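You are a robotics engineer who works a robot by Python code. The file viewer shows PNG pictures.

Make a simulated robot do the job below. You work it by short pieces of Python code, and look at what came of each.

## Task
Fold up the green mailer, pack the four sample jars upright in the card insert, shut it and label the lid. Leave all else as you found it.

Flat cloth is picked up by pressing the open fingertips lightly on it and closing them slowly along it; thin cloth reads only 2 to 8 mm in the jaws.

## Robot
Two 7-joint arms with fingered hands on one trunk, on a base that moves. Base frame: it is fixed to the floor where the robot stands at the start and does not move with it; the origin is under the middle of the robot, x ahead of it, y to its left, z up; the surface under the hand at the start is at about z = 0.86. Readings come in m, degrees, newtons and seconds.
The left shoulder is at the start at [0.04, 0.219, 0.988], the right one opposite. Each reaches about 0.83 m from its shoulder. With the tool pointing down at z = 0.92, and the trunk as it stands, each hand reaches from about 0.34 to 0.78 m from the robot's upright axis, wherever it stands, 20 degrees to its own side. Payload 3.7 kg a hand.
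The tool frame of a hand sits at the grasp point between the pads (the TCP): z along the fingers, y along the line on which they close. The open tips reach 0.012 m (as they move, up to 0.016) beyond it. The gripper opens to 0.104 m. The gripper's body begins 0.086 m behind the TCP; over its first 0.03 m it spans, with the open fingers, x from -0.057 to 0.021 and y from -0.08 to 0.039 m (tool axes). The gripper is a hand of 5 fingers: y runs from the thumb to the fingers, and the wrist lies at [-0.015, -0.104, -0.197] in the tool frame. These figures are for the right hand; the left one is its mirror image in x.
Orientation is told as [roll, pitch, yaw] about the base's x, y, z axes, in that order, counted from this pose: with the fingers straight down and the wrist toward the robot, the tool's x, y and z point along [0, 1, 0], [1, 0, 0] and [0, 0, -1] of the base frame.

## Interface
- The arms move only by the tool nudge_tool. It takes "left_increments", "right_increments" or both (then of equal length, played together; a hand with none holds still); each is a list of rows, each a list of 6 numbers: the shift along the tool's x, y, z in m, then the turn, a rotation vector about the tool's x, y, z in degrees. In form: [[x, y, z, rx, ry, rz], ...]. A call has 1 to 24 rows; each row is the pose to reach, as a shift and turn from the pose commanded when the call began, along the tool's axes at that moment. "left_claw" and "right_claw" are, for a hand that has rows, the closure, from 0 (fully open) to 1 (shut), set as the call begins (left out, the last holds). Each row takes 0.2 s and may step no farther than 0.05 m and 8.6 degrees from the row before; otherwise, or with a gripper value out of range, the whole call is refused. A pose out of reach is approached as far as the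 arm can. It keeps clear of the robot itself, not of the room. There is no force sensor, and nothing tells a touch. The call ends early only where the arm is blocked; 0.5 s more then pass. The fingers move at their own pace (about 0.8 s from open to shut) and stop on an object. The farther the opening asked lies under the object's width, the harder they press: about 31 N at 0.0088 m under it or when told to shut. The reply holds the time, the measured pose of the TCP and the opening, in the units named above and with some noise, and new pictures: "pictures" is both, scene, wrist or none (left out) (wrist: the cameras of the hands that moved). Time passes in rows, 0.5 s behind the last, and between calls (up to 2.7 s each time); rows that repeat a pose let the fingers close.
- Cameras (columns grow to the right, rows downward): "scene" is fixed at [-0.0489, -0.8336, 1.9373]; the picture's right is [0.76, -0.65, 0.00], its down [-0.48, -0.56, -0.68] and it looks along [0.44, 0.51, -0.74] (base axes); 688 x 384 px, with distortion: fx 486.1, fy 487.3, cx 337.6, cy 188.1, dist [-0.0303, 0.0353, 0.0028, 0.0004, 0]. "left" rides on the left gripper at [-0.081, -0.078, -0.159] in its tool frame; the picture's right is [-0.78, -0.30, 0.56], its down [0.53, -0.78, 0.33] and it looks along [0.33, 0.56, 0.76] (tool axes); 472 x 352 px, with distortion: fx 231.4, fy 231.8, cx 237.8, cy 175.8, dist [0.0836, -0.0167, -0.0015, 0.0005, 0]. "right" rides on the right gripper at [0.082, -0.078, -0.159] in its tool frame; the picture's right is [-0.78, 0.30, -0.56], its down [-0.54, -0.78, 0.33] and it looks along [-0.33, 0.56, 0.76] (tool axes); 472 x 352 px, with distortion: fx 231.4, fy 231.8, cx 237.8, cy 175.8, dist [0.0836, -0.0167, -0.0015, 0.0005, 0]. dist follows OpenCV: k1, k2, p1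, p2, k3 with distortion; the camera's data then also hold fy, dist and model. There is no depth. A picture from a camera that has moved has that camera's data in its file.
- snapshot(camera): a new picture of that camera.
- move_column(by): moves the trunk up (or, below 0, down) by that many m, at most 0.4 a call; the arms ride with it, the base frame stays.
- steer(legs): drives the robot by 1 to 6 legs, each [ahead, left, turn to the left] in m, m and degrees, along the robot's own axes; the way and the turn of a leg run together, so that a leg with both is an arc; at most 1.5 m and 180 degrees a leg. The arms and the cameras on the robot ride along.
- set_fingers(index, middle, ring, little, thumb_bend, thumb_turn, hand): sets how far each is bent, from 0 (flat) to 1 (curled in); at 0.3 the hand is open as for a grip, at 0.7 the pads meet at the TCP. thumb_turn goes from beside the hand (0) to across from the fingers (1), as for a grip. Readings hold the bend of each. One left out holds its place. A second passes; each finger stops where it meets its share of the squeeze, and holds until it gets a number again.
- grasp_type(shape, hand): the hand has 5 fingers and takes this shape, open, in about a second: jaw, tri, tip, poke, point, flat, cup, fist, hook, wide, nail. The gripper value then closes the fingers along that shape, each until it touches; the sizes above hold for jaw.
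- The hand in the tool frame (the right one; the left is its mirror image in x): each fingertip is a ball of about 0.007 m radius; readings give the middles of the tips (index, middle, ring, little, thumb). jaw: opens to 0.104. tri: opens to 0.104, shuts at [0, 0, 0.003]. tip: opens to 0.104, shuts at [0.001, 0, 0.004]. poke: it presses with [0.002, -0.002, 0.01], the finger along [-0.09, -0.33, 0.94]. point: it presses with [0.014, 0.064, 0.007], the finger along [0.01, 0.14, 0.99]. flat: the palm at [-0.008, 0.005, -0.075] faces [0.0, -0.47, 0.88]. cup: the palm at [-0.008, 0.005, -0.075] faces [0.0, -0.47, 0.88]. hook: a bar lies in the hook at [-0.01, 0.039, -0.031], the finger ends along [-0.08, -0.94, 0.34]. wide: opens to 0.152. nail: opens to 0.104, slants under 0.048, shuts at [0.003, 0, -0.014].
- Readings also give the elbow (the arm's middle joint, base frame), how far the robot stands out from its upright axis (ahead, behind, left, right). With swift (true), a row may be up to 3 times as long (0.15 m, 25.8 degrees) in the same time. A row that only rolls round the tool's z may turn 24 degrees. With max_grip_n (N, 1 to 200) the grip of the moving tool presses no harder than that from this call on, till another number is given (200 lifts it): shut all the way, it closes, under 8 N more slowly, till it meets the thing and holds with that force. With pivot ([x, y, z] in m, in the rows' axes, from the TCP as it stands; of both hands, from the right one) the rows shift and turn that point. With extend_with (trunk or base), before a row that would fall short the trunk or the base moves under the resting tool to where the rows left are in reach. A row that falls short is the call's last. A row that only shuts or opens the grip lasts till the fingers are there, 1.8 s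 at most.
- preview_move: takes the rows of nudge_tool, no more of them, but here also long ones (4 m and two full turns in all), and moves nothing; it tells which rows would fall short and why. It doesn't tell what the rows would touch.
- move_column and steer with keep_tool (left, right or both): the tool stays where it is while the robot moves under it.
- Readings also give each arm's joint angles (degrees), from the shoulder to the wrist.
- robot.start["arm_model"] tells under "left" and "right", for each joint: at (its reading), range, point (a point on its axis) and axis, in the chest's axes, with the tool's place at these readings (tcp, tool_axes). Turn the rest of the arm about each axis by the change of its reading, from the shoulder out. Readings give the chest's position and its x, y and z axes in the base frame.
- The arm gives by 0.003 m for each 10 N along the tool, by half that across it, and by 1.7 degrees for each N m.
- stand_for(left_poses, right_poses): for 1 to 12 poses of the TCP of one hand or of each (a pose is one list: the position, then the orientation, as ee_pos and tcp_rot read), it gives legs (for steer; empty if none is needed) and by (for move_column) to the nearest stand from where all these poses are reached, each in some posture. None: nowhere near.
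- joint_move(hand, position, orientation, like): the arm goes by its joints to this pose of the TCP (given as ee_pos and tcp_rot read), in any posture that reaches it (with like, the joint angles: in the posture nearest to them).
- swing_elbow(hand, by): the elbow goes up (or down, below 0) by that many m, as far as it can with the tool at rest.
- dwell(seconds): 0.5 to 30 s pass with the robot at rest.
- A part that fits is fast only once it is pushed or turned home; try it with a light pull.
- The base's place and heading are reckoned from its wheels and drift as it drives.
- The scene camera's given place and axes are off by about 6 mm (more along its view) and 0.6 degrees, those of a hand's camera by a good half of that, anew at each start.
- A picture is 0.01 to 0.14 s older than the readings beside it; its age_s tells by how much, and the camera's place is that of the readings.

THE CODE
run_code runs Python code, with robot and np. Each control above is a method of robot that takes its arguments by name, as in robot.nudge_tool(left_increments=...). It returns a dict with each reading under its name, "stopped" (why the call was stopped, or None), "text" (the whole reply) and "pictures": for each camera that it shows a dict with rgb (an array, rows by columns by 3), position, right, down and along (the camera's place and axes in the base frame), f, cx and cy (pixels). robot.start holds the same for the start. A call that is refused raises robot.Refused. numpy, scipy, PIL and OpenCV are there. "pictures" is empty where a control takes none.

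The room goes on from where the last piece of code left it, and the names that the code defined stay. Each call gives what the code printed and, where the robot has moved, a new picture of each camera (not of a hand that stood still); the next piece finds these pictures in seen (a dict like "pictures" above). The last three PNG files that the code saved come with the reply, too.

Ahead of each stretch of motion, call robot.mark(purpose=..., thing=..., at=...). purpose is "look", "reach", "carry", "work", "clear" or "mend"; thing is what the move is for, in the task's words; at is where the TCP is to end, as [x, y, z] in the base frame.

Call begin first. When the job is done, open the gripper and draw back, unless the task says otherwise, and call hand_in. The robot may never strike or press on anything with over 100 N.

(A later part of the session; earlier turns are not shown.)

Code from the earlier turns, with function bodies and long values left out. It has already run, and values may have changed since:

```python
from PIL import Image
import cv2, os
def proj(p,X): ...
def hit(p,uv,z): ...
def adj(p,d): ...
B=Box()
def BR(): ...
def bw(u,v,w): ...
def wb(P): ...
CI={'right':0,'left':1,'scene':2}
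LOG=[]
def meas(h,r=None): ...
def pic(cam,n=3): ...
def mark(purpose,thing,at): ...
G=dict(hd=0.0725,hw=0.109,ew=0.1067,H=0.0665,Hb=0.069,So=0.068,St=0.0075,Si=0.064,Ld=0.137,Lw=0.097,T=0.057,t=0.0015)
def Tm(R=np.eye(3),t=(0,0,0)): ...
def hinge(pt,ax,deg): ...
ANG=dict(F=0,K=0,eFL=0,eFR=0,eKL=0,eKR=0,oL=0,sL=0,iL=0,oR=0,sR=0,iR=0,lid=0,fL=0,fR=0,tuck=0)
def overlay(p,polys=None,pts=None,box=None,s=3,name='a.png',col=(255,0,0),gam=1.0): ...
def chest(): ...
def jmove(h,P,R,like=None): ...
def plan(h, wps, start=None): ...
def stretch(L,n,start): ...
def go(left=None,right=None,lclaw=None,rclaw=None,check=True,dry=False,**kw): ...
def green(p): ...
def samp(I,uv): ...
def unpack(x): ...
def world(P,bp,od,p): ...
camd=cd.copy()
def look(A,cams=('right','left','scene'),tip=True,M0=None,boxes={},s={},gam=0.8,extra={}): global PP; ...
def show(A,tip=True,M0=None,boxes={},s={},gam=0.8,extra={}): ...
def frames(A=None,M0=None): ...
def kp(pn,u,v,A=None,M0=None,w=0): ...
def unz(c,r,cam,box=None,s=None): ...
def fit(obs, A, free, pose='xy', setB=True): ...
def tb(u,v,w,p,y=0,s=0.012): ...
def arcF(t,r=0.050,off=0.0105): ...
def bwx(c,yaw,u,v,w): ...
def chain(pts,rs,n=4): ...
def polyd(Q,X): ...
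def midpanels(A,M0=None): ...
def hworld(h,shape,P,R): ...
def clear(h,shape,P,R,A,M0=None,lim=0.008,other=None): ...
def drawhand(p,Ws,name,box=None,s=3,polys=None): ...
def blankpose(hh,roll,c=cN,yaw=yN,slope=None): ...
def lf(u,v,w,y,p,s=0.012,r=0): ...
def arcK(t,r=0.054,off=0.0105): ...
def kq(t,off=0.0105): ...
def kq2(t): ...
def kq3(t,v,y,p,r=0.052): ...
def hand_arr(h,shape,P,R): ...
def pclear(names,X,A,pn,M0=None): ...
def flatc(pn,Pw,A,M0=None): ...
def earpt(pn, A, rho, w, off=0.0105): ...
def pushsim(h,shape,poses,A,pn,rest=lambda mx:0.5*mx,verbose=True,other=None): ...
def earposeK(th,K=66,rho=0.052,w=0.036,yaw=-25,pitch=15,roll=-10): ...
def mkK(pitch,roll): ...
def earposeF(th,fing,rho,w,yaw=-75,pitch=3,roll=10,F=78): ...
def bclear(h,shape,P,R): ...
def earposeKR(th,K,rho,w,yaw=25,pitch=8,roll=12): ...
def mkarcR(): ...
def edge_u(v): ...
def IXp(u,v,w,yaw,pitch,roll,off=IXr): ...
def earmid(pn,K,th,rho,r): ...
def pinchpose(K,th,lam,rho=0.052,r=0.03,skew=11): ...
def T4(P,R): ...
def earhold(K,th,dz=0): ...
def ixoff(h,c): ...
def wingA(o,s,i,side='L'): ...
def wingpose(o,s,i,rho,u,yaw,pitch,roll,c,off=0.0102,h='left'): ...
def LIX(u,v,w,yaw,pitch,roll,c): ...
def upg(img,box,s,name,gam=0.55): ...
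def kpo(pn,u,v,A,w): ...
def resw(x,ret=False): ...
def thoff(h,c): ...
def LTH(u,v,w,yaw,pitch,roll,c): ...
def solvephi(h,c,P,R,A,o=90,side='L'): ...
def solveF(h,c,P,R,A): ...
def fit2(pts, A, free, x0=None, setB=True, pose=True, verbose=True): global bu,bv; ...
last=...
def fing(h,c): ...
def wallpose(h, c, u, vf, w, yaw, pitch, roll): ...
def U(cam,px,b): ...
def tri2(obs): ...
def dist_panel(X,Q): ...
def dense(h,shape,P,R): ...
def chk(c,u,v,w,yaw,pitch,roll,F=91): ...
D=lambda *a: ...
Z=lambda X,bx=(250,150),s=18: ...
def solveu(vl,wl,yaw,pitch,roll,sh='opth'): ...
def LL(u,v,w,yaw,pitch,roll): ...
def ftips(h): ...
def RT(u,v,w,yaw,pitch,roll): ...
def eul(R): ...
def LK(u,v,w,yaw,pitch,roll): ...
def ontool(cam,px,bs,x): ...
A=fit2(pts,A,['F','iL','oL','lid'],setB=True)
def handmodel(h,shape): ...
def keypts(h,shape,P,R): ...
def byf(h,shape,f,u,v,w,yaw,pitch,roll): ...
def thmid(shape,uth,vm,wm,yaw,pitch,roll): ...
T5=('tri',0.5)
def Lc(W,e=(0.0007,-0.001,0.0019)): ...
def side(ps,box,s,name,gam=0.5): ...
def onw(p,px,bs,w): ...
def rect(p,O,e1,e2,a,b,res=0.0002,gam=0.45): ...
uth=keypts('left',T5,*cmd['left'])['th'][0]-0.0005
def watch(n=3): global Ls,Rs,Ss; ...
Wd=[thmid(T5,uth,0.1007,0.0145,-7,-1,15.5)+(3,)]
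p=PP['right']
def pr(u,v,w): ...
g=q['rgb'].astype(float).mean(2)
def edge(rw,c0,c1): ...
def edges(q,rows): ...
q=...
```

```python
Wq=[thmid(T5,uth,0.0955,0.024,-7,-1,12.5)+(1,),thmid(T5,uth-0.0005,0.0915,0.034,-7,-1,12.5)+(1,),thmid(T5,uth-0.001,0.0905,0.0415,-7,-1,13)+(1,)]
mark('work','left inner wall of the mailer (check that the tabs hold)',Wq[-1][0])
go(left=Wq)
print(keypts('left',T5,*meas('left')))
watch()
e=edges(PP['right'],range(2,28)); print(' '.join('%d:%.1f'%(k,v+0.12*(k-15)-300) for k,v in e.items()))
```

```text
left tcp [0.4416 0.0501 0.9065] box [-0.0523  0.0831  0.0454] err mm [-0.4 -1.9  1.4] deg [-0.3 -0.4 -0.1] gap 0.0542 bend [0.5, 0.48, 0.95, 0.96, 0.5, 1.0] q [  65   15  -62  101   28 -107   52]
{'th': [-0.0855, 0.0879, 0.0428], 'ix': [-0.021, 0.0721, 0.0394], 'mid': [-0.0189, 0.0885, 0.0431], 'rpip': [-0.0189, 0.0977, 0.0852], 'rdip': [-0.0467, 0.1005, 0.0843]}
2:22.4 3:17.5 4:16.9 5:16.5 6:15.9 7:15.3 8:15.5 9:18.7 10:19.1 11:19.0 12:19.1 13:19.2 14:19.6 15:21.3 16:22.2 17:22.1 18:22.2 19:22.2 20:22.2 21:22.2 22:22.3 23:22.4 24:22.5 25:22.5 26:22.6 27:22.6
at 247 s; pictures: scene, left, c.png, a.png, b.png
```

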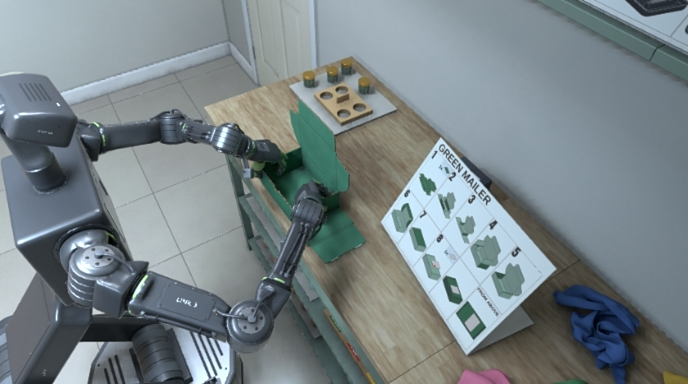

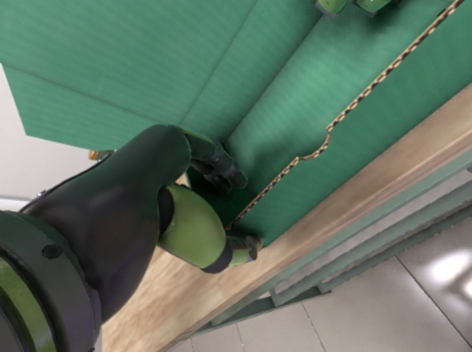

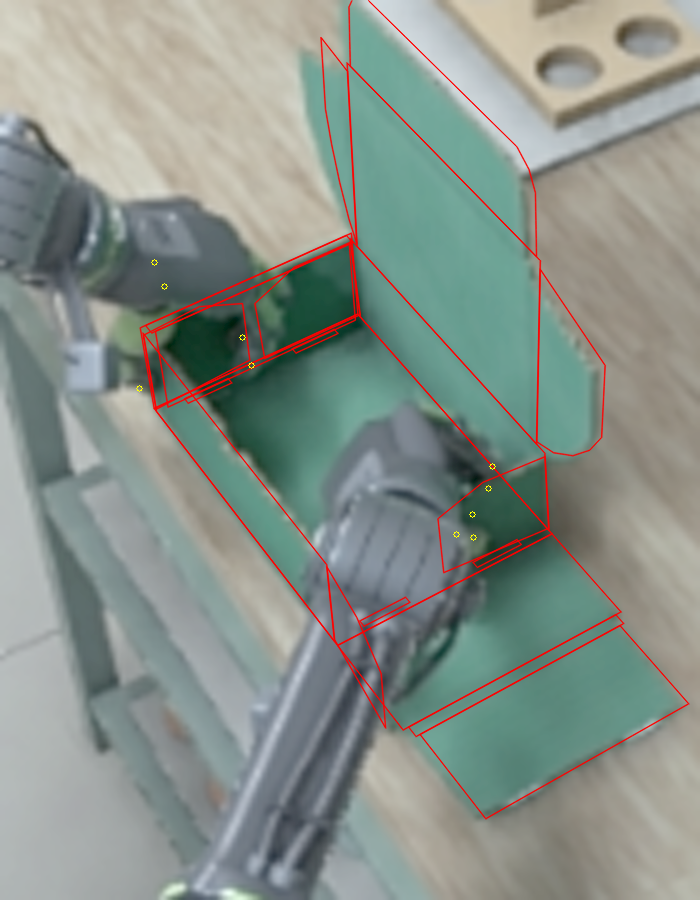

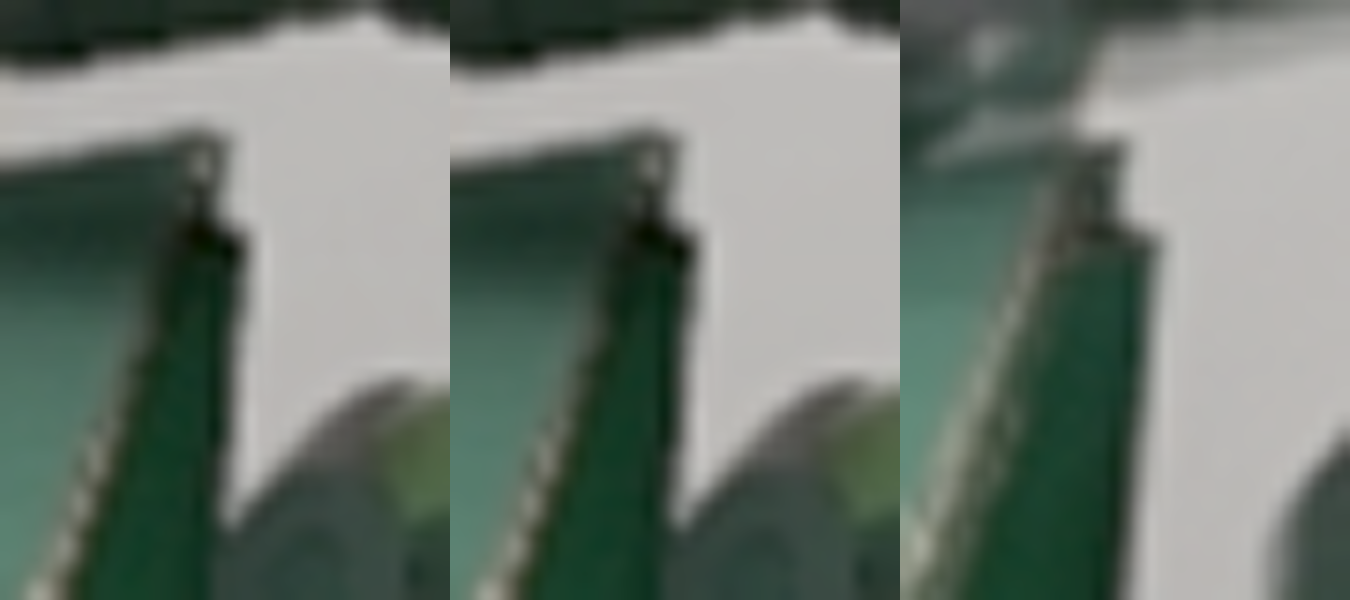

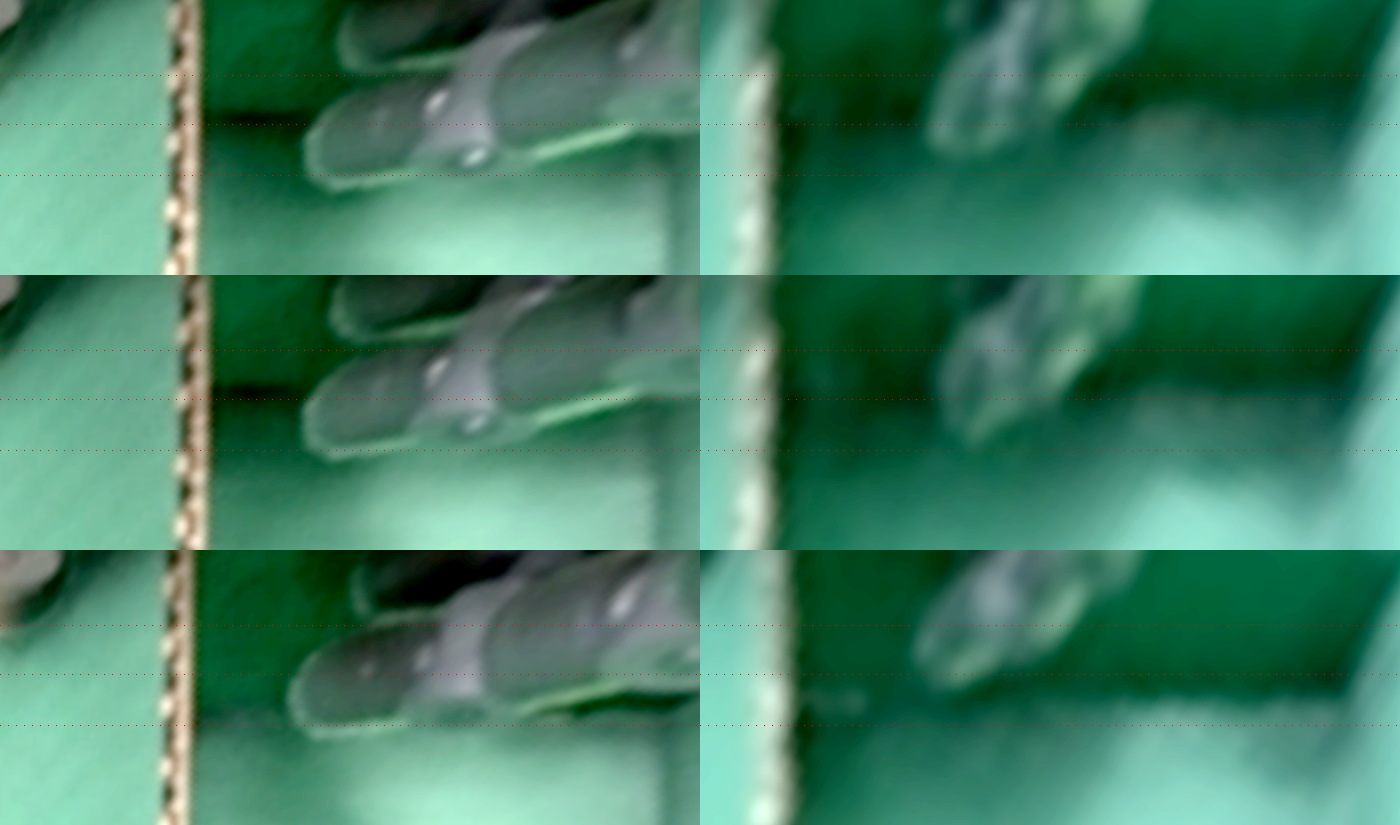

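```python
print(len(LOG))
idx=[i for i,p in enumerate(LOG) if p['cam']!='scene']
def sheet(ii,name,cols=7,s=0.46):
    T=[]
    for i in ii:
        im=cv2.resize(LOG[i]['rgb'],None,fx=s,fy=s,interpolation=cv2.INTER_AREA).copy()
        cv2.putText(im,'%d %s %.0f'%(i,LOG[i]['cam'][0],LOG[i]['clock']),(3,14),0,0.5,(255,0,0),2); T.append(im)
    while len(T)%cols: T.append(T[0]*0)
    Image.fromarray(np.vstack([np.hstack(T[j:j+cols]) for j in range(0,len(T),cols)])).save(name)
print(len(idx))
n=(len(idx)+2)//3
for j,nm in enumerate('abc'): sheet(idx[j*n:(j+1)*n],nm+'.png')
```

```text
294
189
at 247 s; pictures: a.png, b.png, c.png
```

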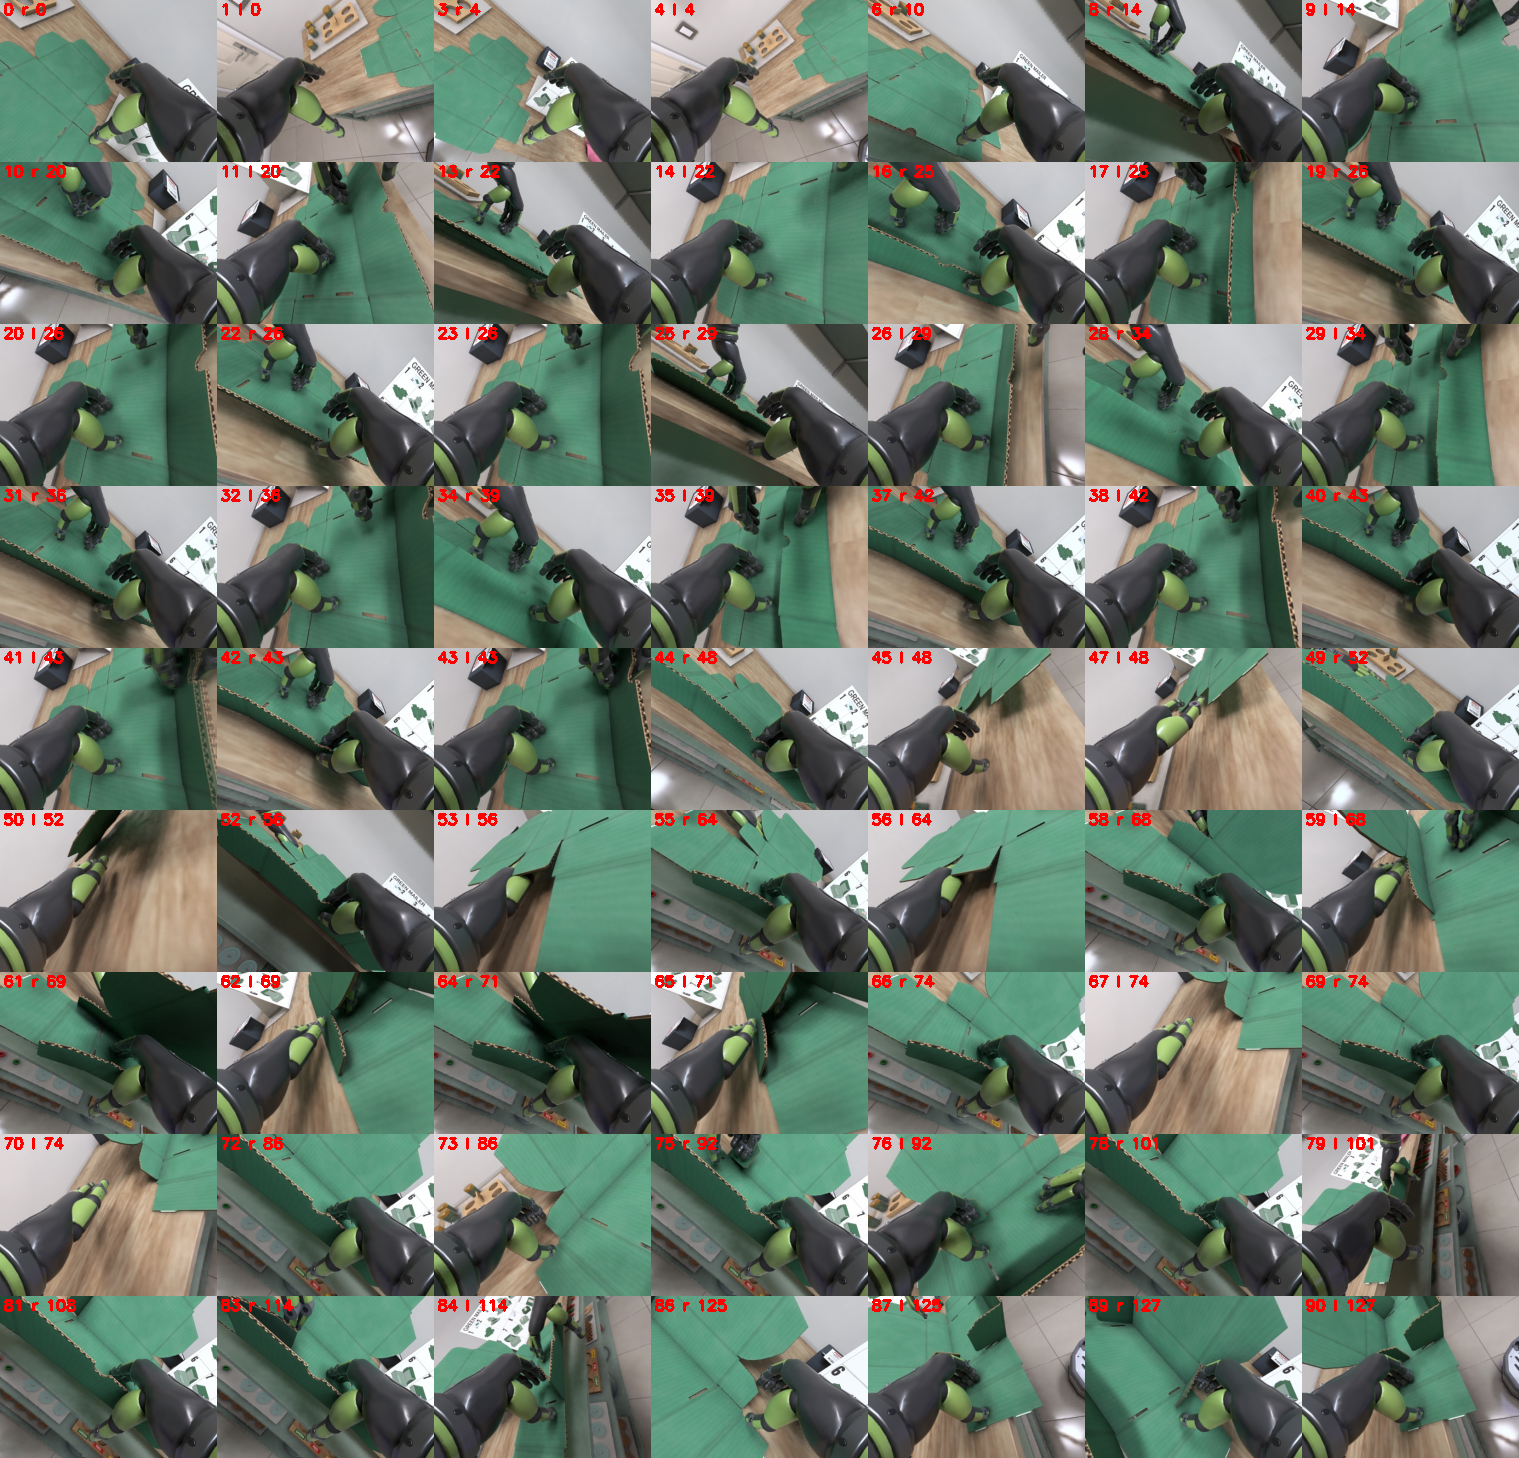

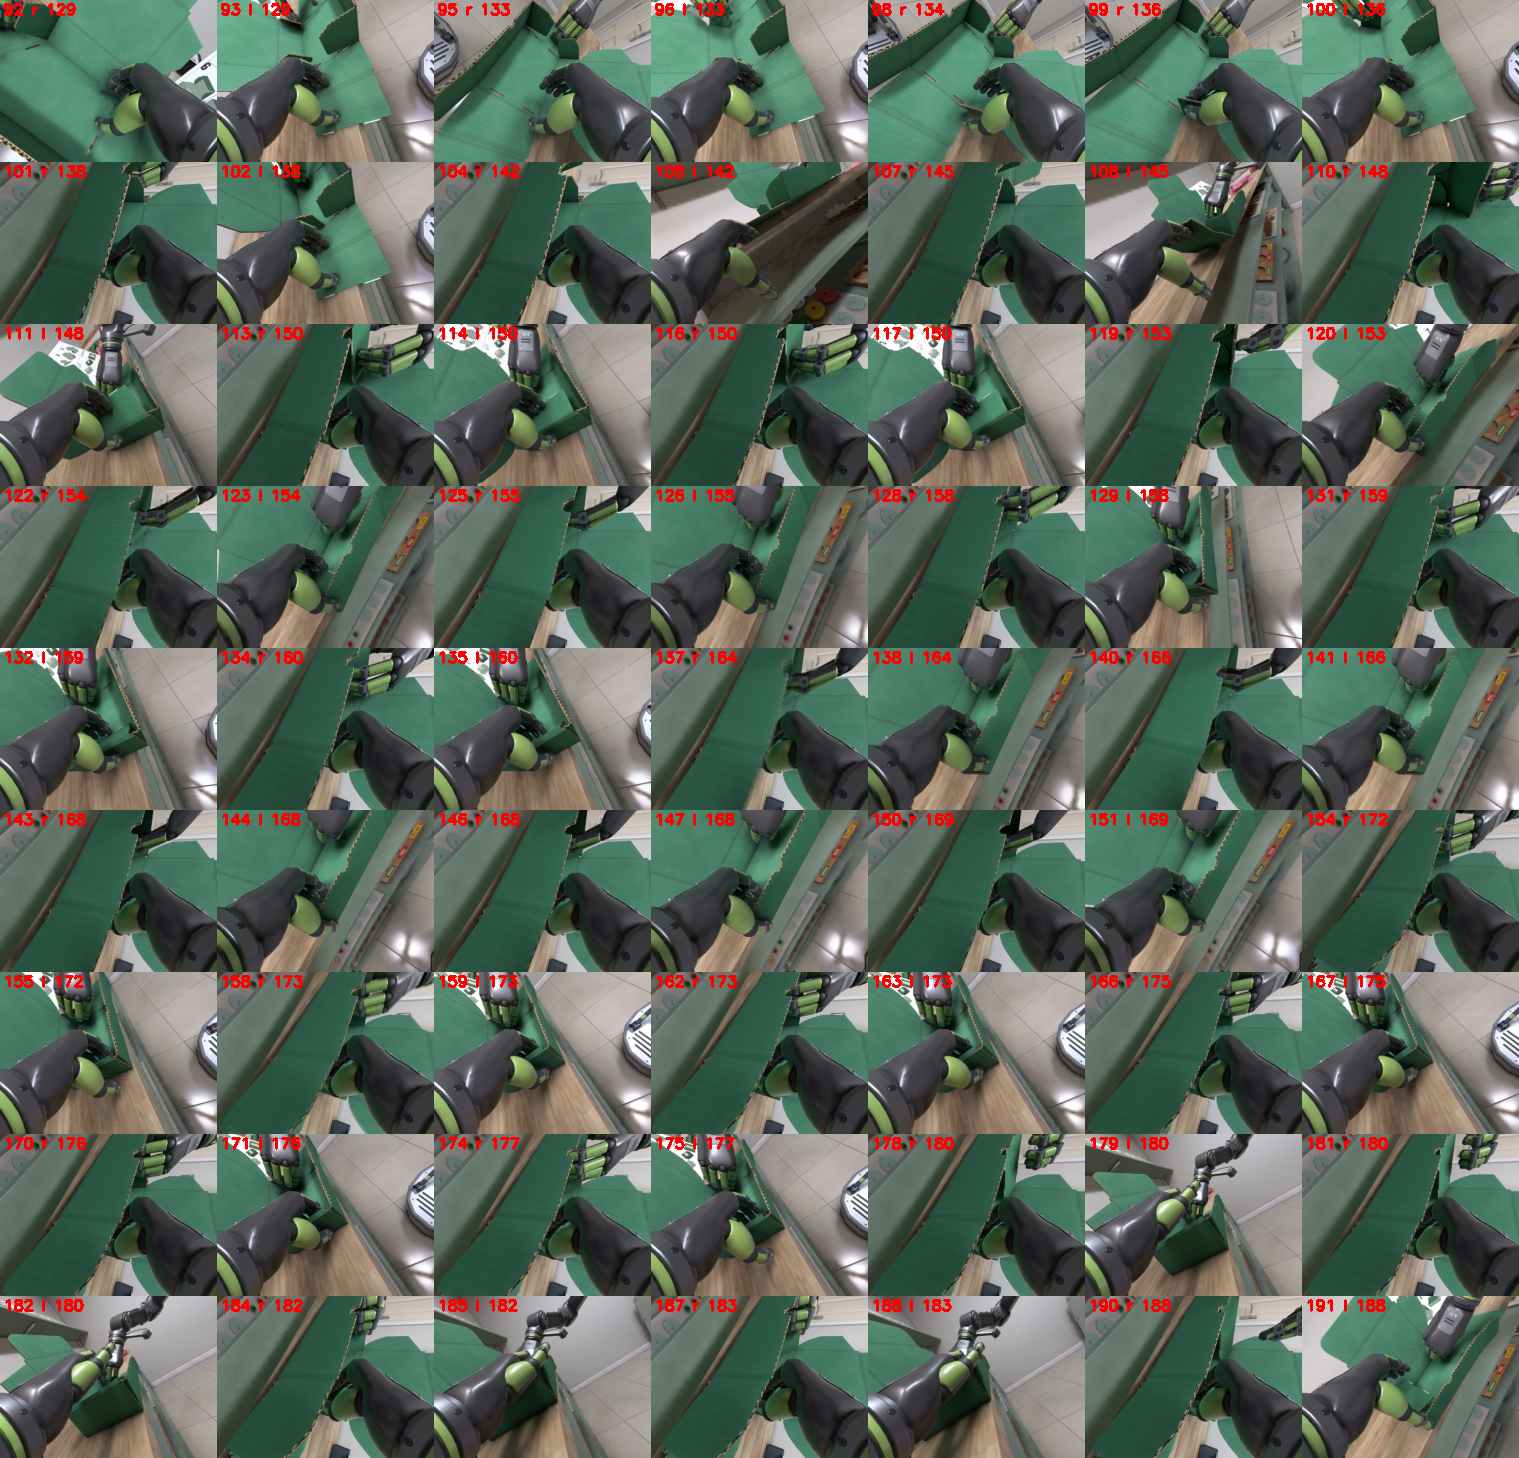

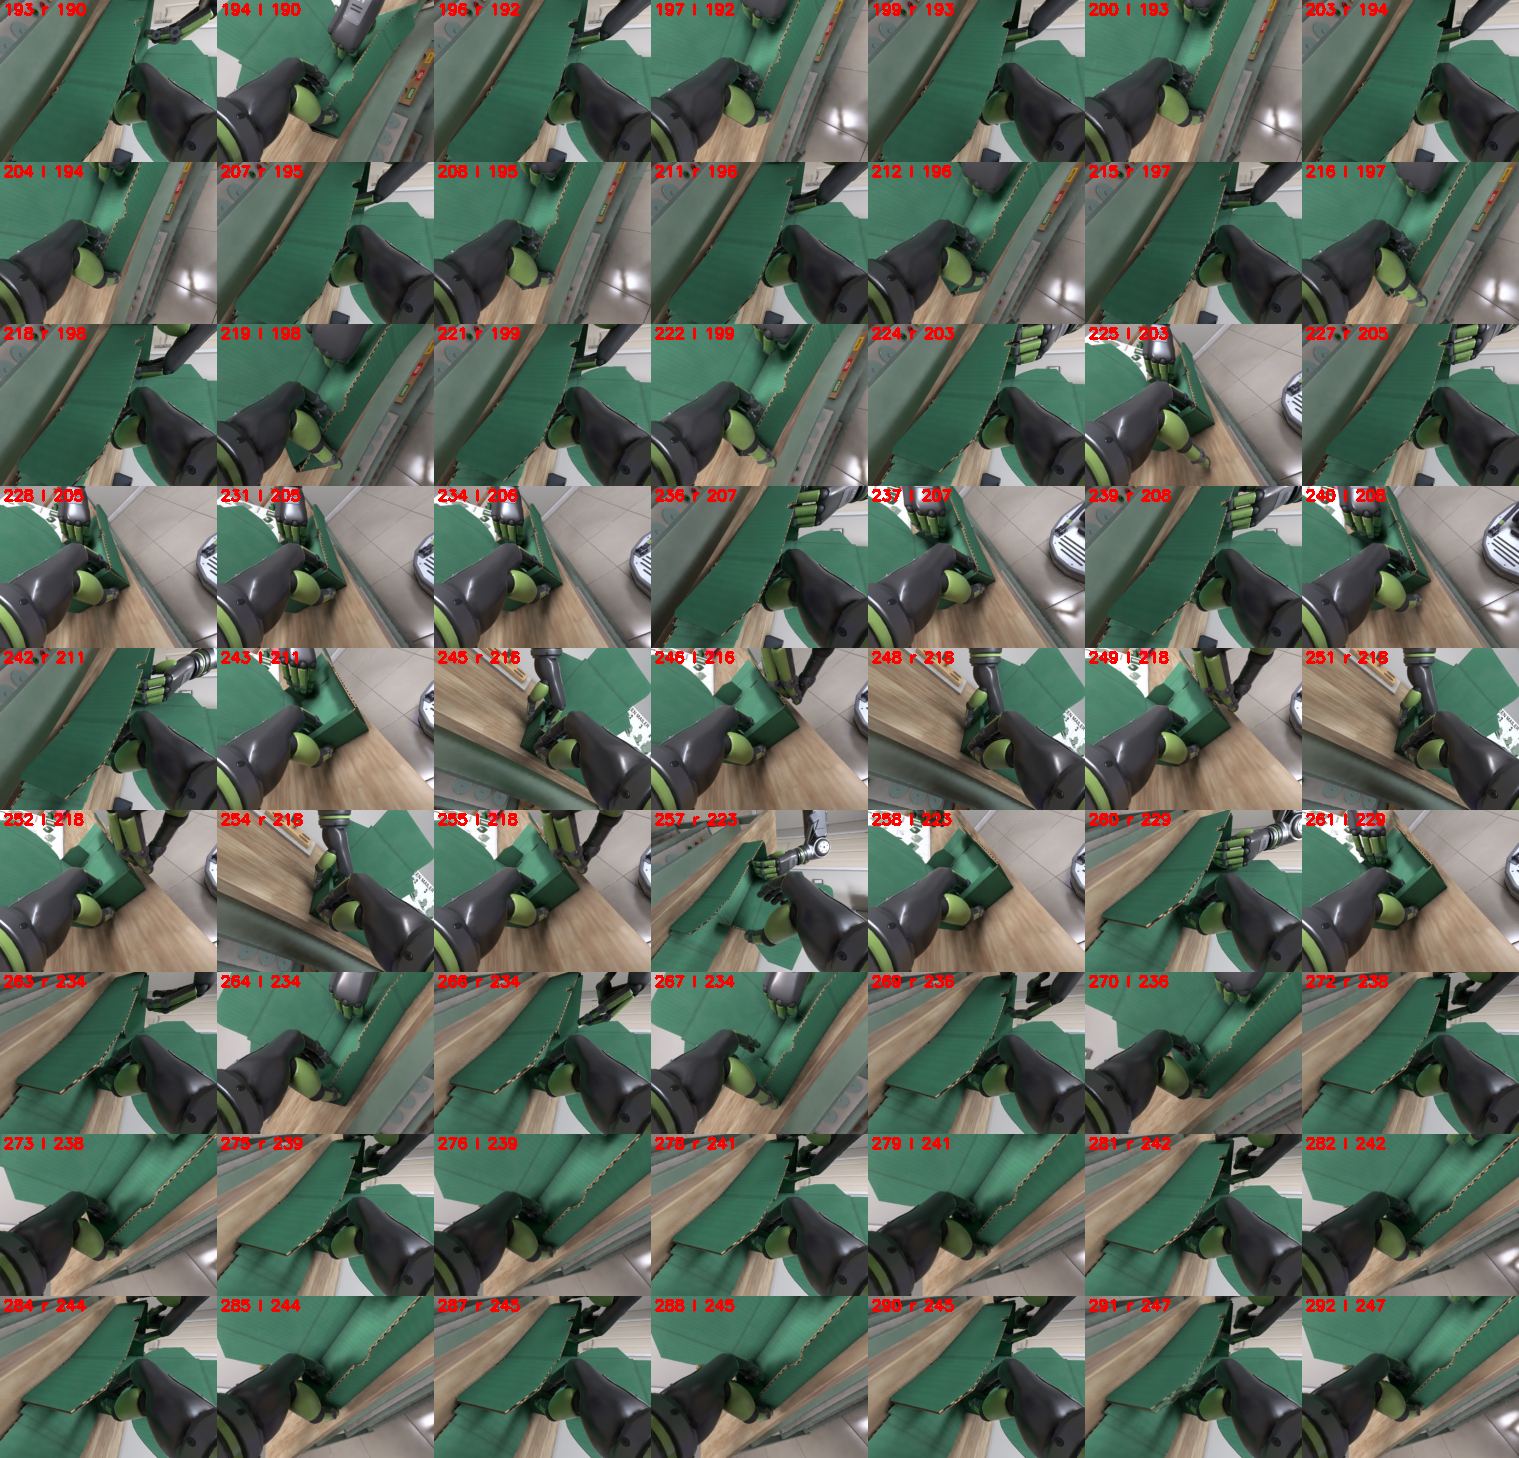

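```python
o=[]
for i,bx in ((67,(225,130,345,190)),(70,(225,130,345,190)),(102,(240,215,380,300)),(100,(240,215,400,300))):
    im=LOG[i]['rgb'][bx[1]:bx[3],bx[0]:bx[2]]; s=740/(bx[2]-bx[0])
    im=cv2.resize(im,None,fx=s,fy=s,interpolation=cv2.INTER_CUBIC); z=np.zeros((460,740,3),np.uint8); z[:min(460,im.shape[0]),:im.shape[1]]=im[:460,:740]; o.append(z)
Image.fromarray(np.vstack([np.hstack(o[:2]),np.hstack(o[2:])])).save('a.png')
upg(LOG[100]['rgb'],(130,40,420,310),5,'b.png',0.7)
upg(LOG[114]['rgb'],(220,120,350,260),8,'c.png',0.6)
```

```text
at 247 s; pictures: a.png, b.png, c.png
```

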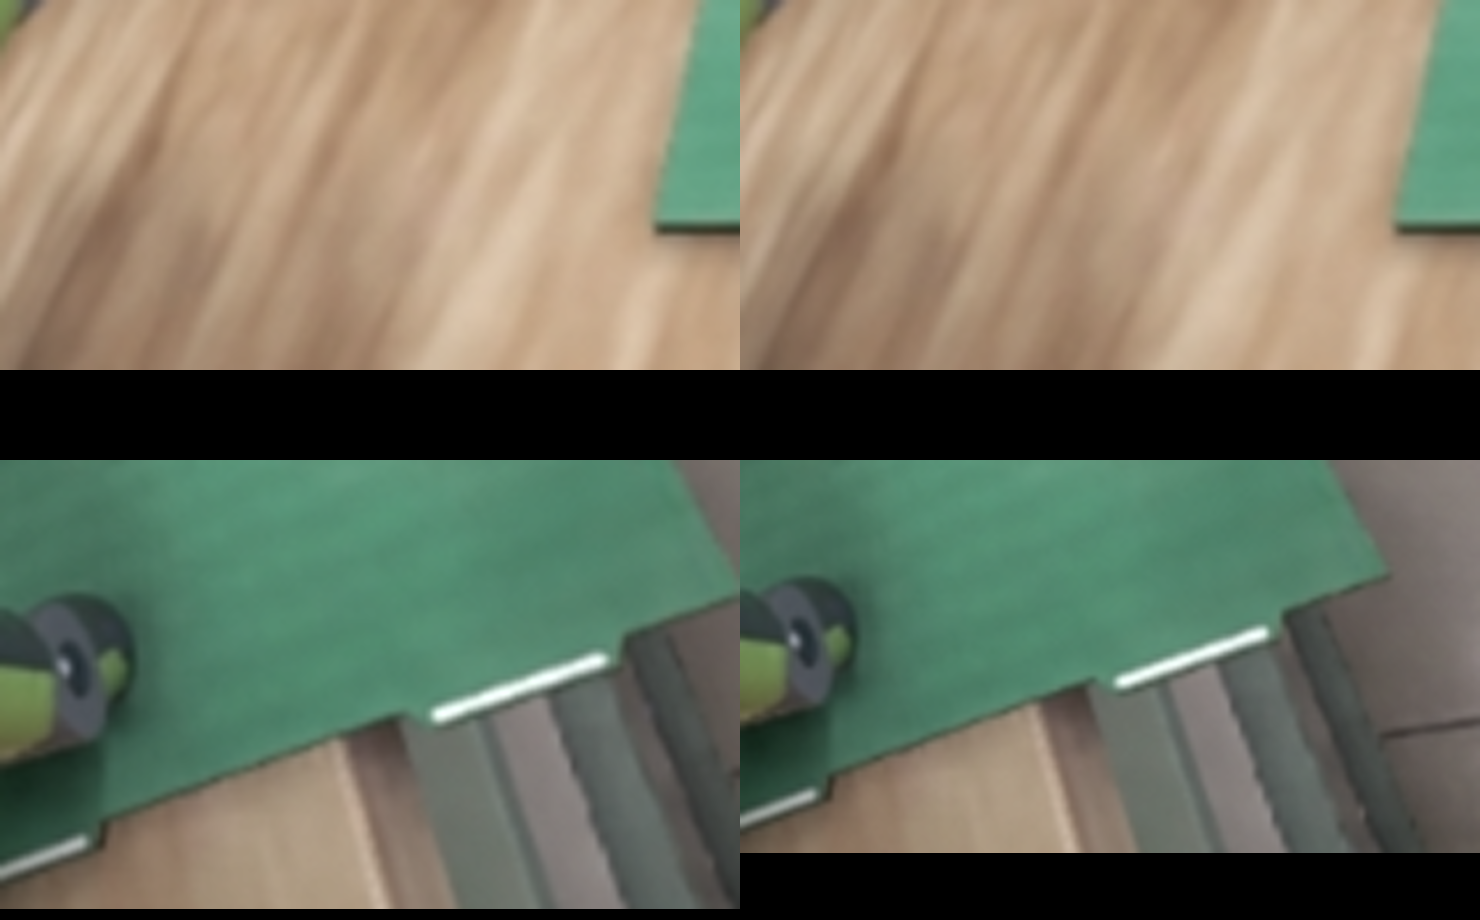

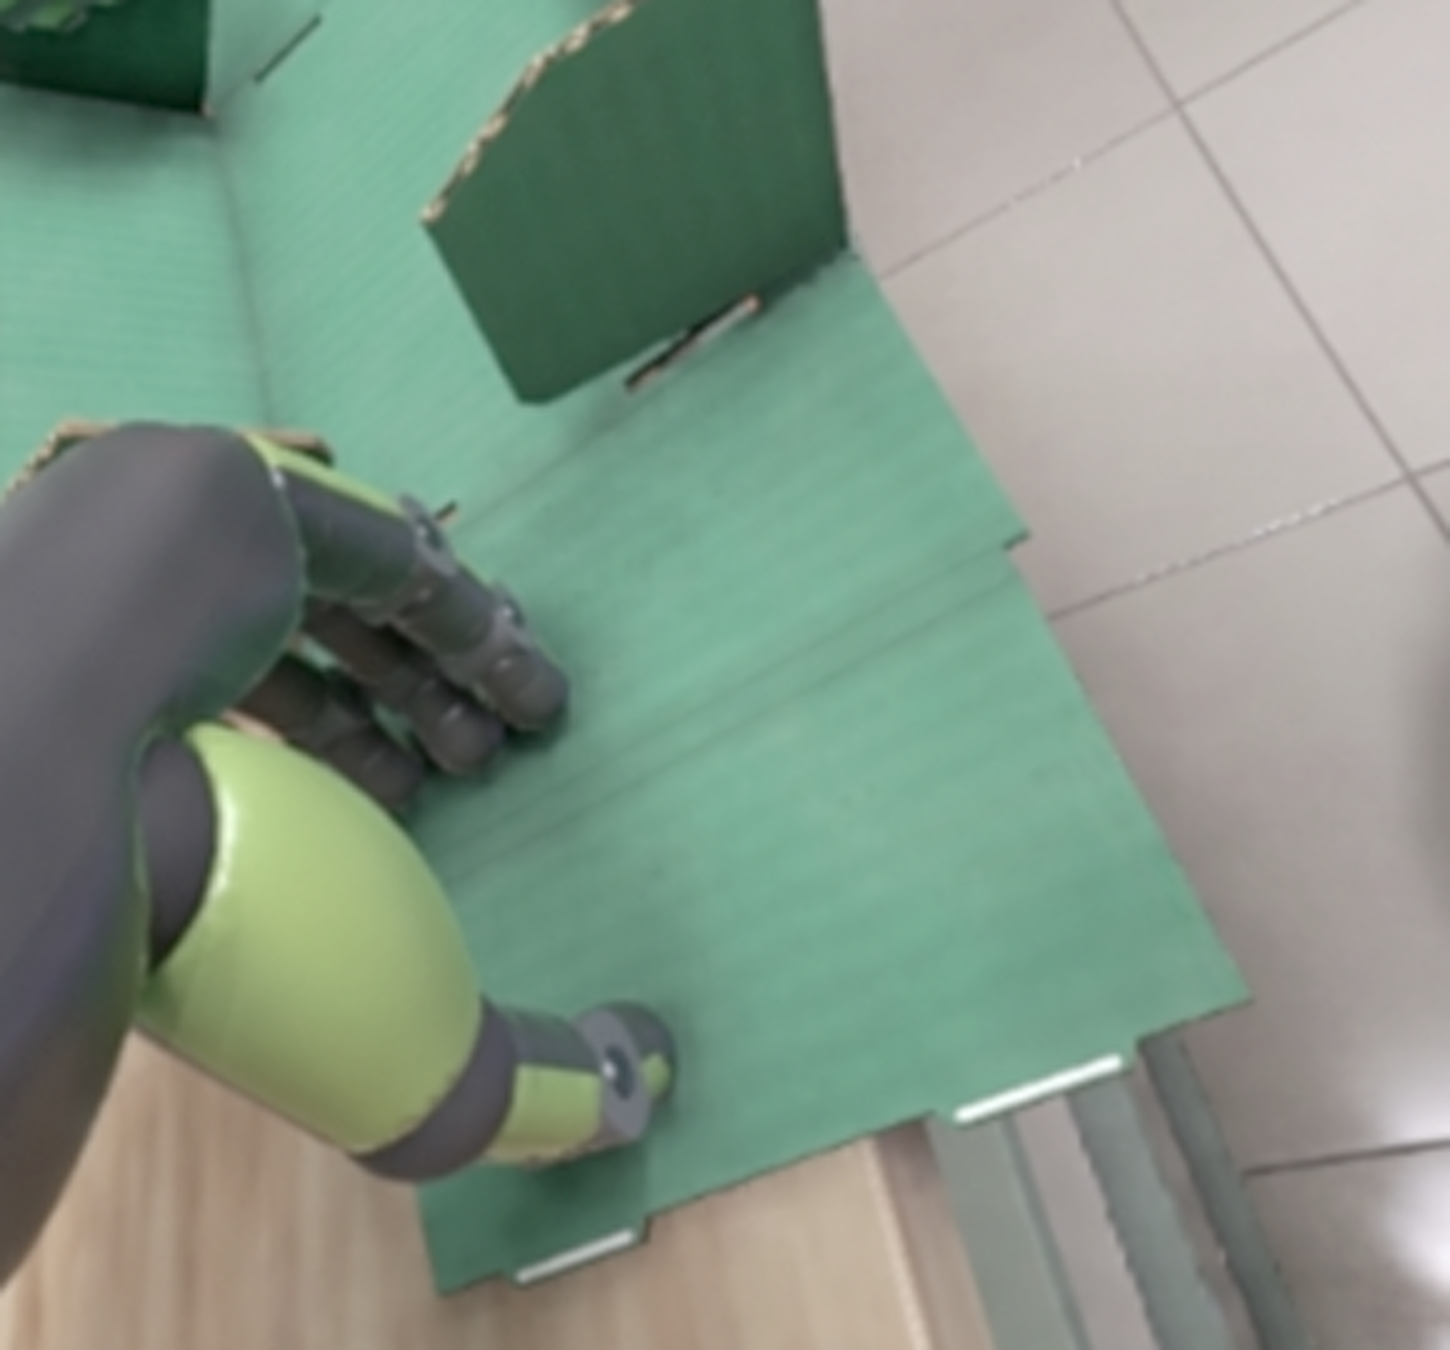

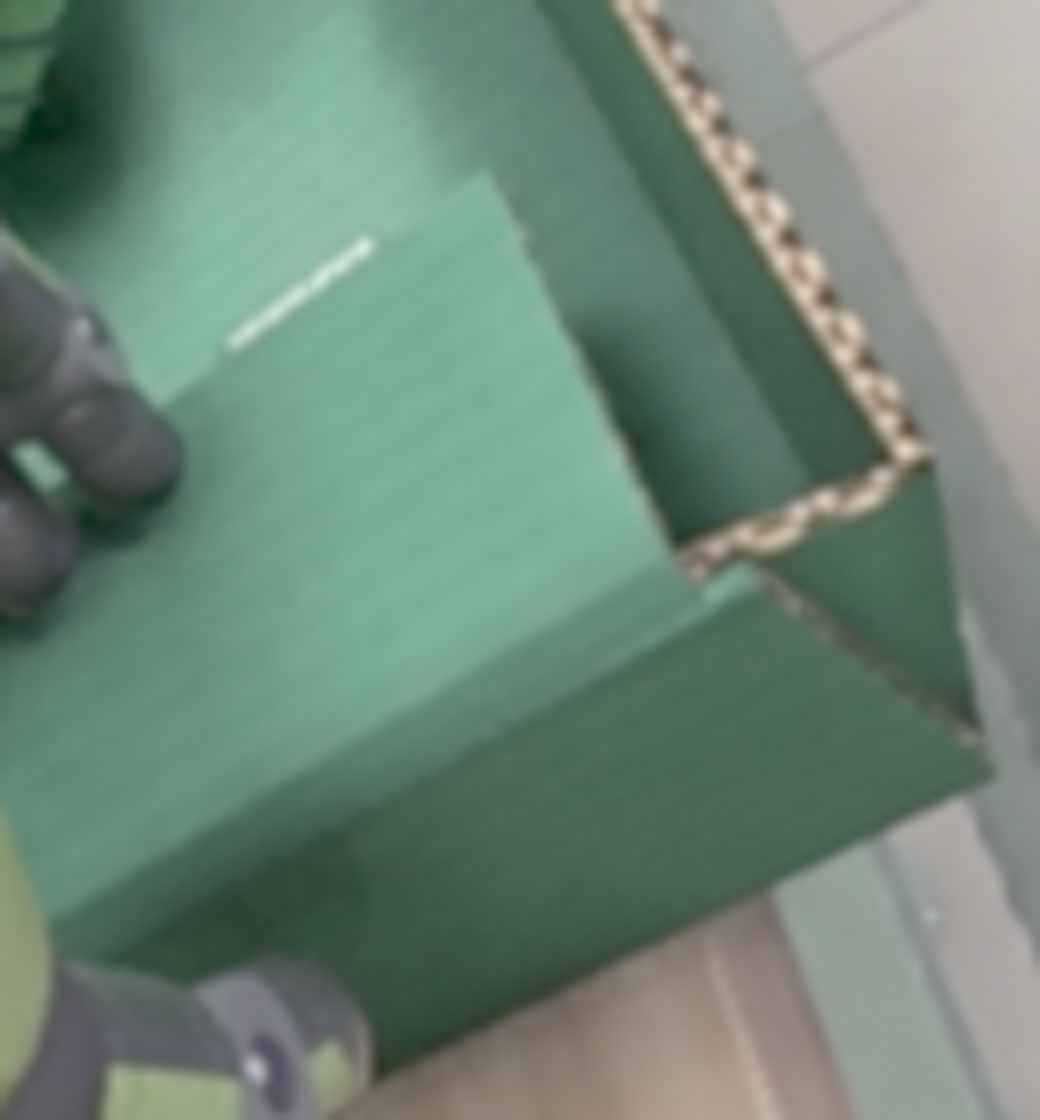

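```python
p=adj(LOG[100],camd[CI['left']])
f=lambda q,z=0.8611: hit(p,unz(q[0],q[1],'left',(130,40),5),z)
Q={n:f(q) for n,q in dict(tipF=(1250,998),tipB=(440,1293),oF=(1028,537),sF=(1003,547),baseF=(858,255),noseF0=(960,1116),noseF1=(1120,1060),noseB0=(520,1277),noseB1=(630,1237),slot0=(630,385),slot1=(757,297),c1a=(450,850),c2a=(460,880),c2b=(1000,580),c0a=(470,520),c0b=(600,440)).items()}
e1=Q['tipB']-Q['tipF']; print('width',np.linalg.norm(e1)); e1/=np.linalg.norm(e1); e2=np.cross([0,0,1],e1)
O=(Q['tipB']+Q['tipF'])/2
for n,q in Q.items(): print(n,np.round([(q-O)@e1,(q-O)@e2],4))
o=[]
for i in (100,102,96):
    im=rect(LOG[i],O,e1,e2,(-0.08,0.0),(-0.16,0.01),res=0.00016,gam=1.0).astype(float)
    m=cv2.GaussianBlur(im,(0,0),25); im=np.clip(128+(im-m)*5,0,255).astype(np.uint8).copy()
    for v in np.arange(-0.16,0.011,0.01): y=min(im.shape[0]-1,int((0.01-v)/0.00016)); im[y,:25]=(255,0,0)
    o.append(im)
Image.fromarray(np.hstack(o)).save('a.png')
```

```text
width 0.13041255588496306
tipF [-0.0652 -0.    ]
tipB [ 0.0652 -0.    ]
oF [-0.0718 -0.0708]
sF [-0.0681 -0.0714]
baseF [-0.072 -0.14 ]
noseF0 [-0.0267  0.0019]
noseF1 [-0.0484  0.0019]
noseB0 [0.049 0.002]
noseB1 [0.0276 0.0022]
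slot0 [-0.0233 -0.1468]
slot1 [-0.0531 -0.1463]
c1a [ 0.0447 -0.0719]
c2a [ 0.044  -0.0651]
c2b [-0.0654 -0.0666]
c0a [ 0.021  -0.1413]
c0b [-0.0132 -0.1389]
at 247 s; pictures: a.png
```

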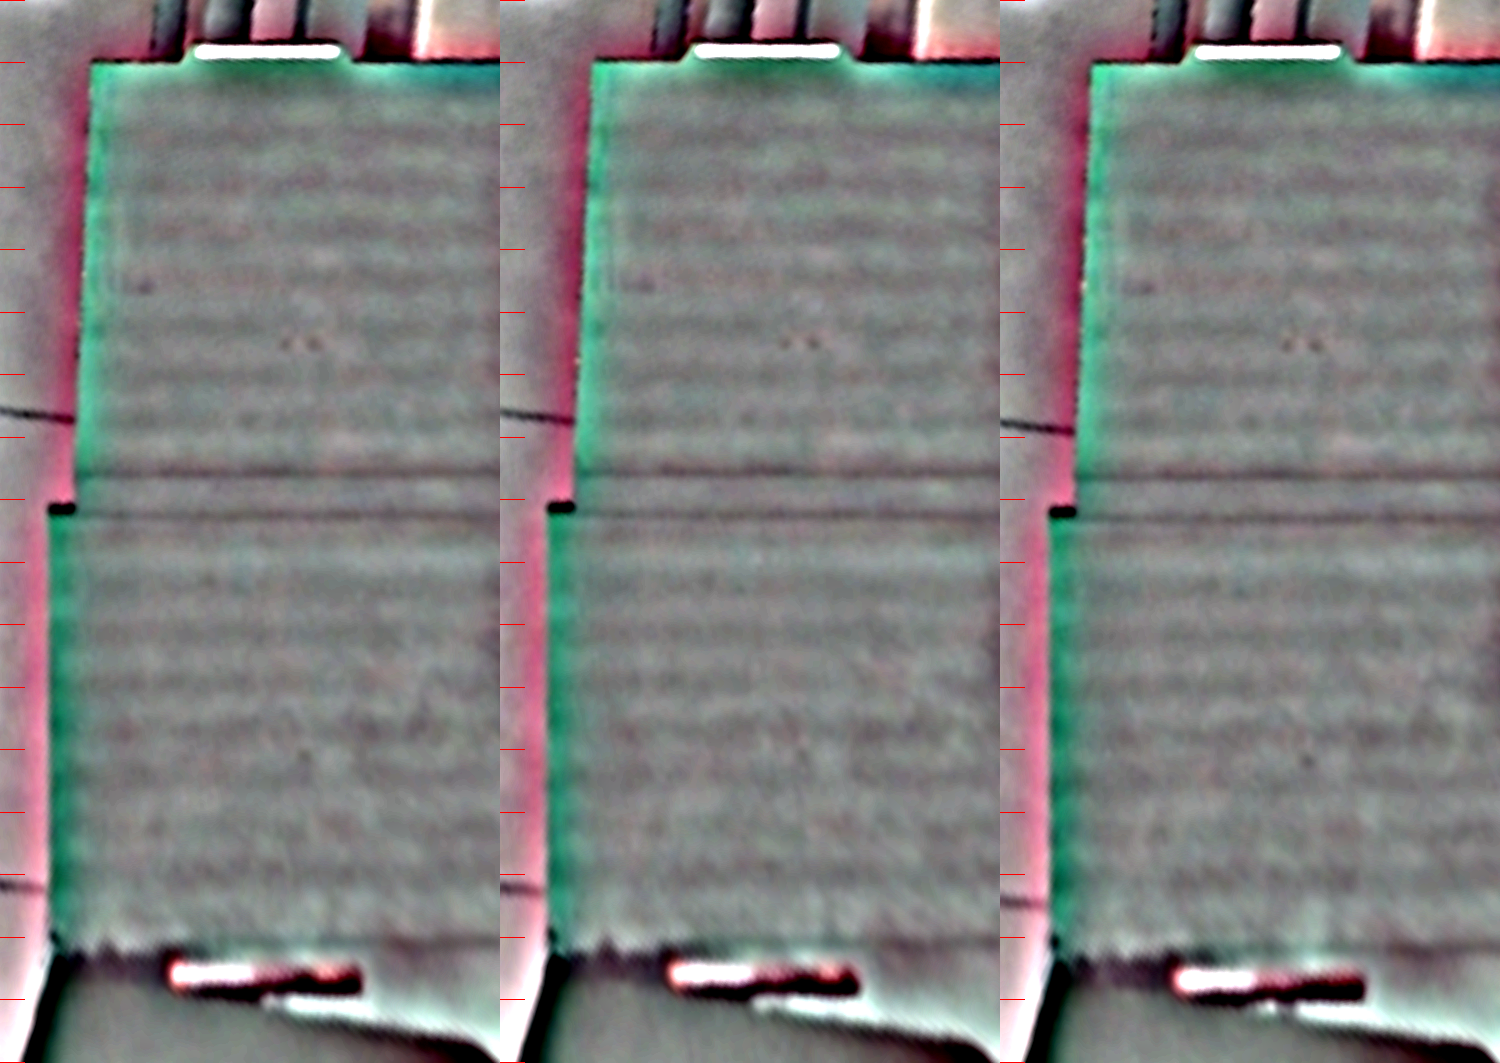

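```python
G.update(hw=0.1077,So=0.068,St=0.007,Si=0.0656,H=0.0668,Hb=0.068)
TH=-0.0015
def frames(A=None,M0=None):
    a=dict(ANG);a.update(A or {});g=G;hd=g['hd'];ew=g['ew'];hw=g['hw'];t=TH
    M0=Tm(BR(),B.c) if M0 is None else M0
    o={'base':M0};o['F']=M0@hinge((-hd,0,t),(0,1,0),a['F']);o['K']=M0@hinge((hd,0,t),(0,-1,0),a['K'])
    u0=hd+g['Hb'];u1=u0+g['Ld'];o['lid']=o['K']@hinge((u0,0,t),(0,-1,0),a['lid']);o['tuck']=o['lid']@hinge((u1,0,t),(0,-1,0),a['tuck'])
    for s,n in ((1,'L'),(-1,'R')):
        o['eF'+n]=o['F']@hinge((0,s*ew,t),(s,0,0),a['eF'+n]);o['eK'+n]=o['K']@hinge((0,s*ew,t),(s,0,0),a['eK'+n])
        v1=hw+g['So'];v2=v1+g['St']
        o['o'+n]=M0@hinge((0,s*hw,t),(s,0,0),a['o'+n]);o['s'+n]=o['o'+n]@hinge((0,s*v1,t),(s,0,0),a['s'+n]);o['i'+n]=o['s'+n]@hinge((0,s*v2,t),(s,0,0),a['i'+n])
        o['f'+n]=o['lid']@hinge((0,s*g['Lw'],t),(s,0,0),a['f'+n])
    return o
def outlines():
    g=G;hd=g['hd'];ew=g['ew'];hw=g['hw'];u0=hd+g['Hb'];u1=u0+g['Ld'];lw=g['Lw'];o={}
    o['base']=[(-hd,-hw),(-hd,hw),(hd,hw),(hd,-hw)]
    o['F']=[(-hd,-ew),(-hd,ew),(-hd-g['H'],ew),(-hd-g['H'],-ew)]; o['K']=[(hd,-ew),(hd,ew),(u0,ew),(u0,-ew)]
    o['lid']=[(u0,-lw),(u0,lw),(u1,lw),(u1,-lw)]
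    o['tuck']=[(u1,-0.093),(u1,0.093),(u1+0.042,0.091),(u1+0.053,0.085),(u1+g['T'],0.074),(u1+g['T'],-0.074),(u1+0.053,-0.085),(u1+0.042,-0.091)]
    for s,n in ((1,'L'),(-1,'R')):
        for d,k in ((-1,'eF'),(1,'eK')): o[k+n]=[(d*(hd+0.002),s*ew),(d*(hd+0.002),s*0.1715),(d*0.1218,s*0.1715),(d*0.1365,s*0.143),(d*0.1365,s*ew)]
        v1=hw+g['So'];v2=v1+g['St'];v3=v2+g['Si']
        o['o'+n]=[(-0.0718,s*hw),(-0.0718,s*v1),(0.0718,s*v1),(0.0718,s*hw)]
        o['s'+n]=[(-0.068,s*v1),(-0.068,s*v2),(0.068,s*v2),(0.068,s*v1)]
        o['i'+n]=[(-0.068,s*v2),(-0.0652,s*v3),(0.0652,s*v3),(0.068,s*v2)]
        o['f'+n]=[(u0+0.002,s*lw),(u0+0.008,s*0.113),(u0+0.022,s*0.131),(u0+0.04,s*0.146),(u0+0.059,s*0.156),(0.252,s*0.156),(u1-0.006,s*lw)]
    return o
def panels(A=None,M0=None):
    Fr=frames(A,M0); out={}
    def add(n,M,pts): out[n]=(M@np.c_[np.array(pts),np.zeros(len(pts)),np.ones(len(pts))].T).T[:,:3]
    for n,q in outlines().items(): add(n,Fr[n],q)
    for s,n in ((1,'L'),(-1,'R')):
        for j,uc in enumerate((-0.038,0.038)): add('slot%s%d'%(n,j),Fr['base'],[(uc-0.015,s*0.0991),(uc-0.015,s*0.1042),(uc+0.015,s*0.1042),(uc+0.015,s*0.0991)])
    return out
A.update(F=90,K=92,oL=90,sL=72,iL=100,lid=-1)
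look(A,boxes={'scene':(230,100,370,280),'right':(200,0,400,160)},s={'scene':5,'right':7},gam=0.6)
print(ftips('left'))
Rs=[LOG[i] for i in (266,272,275,287)]+[PP['right']]
side(Rs,(296,108,326,148),10,'c.png',0.6)
```

```text
[[-0.0102  0.028   0.0013]
 [ 0.0077  0.0319  0.0013]
 [ 0.0238 -0.0056 -0.0621]
 [ 0.0343 -0.0069 -0.0678]
 [-0.0012 -0.0257  0.0003]]
at 247 s; pictures: scene, a.png, b.png, c.png
```

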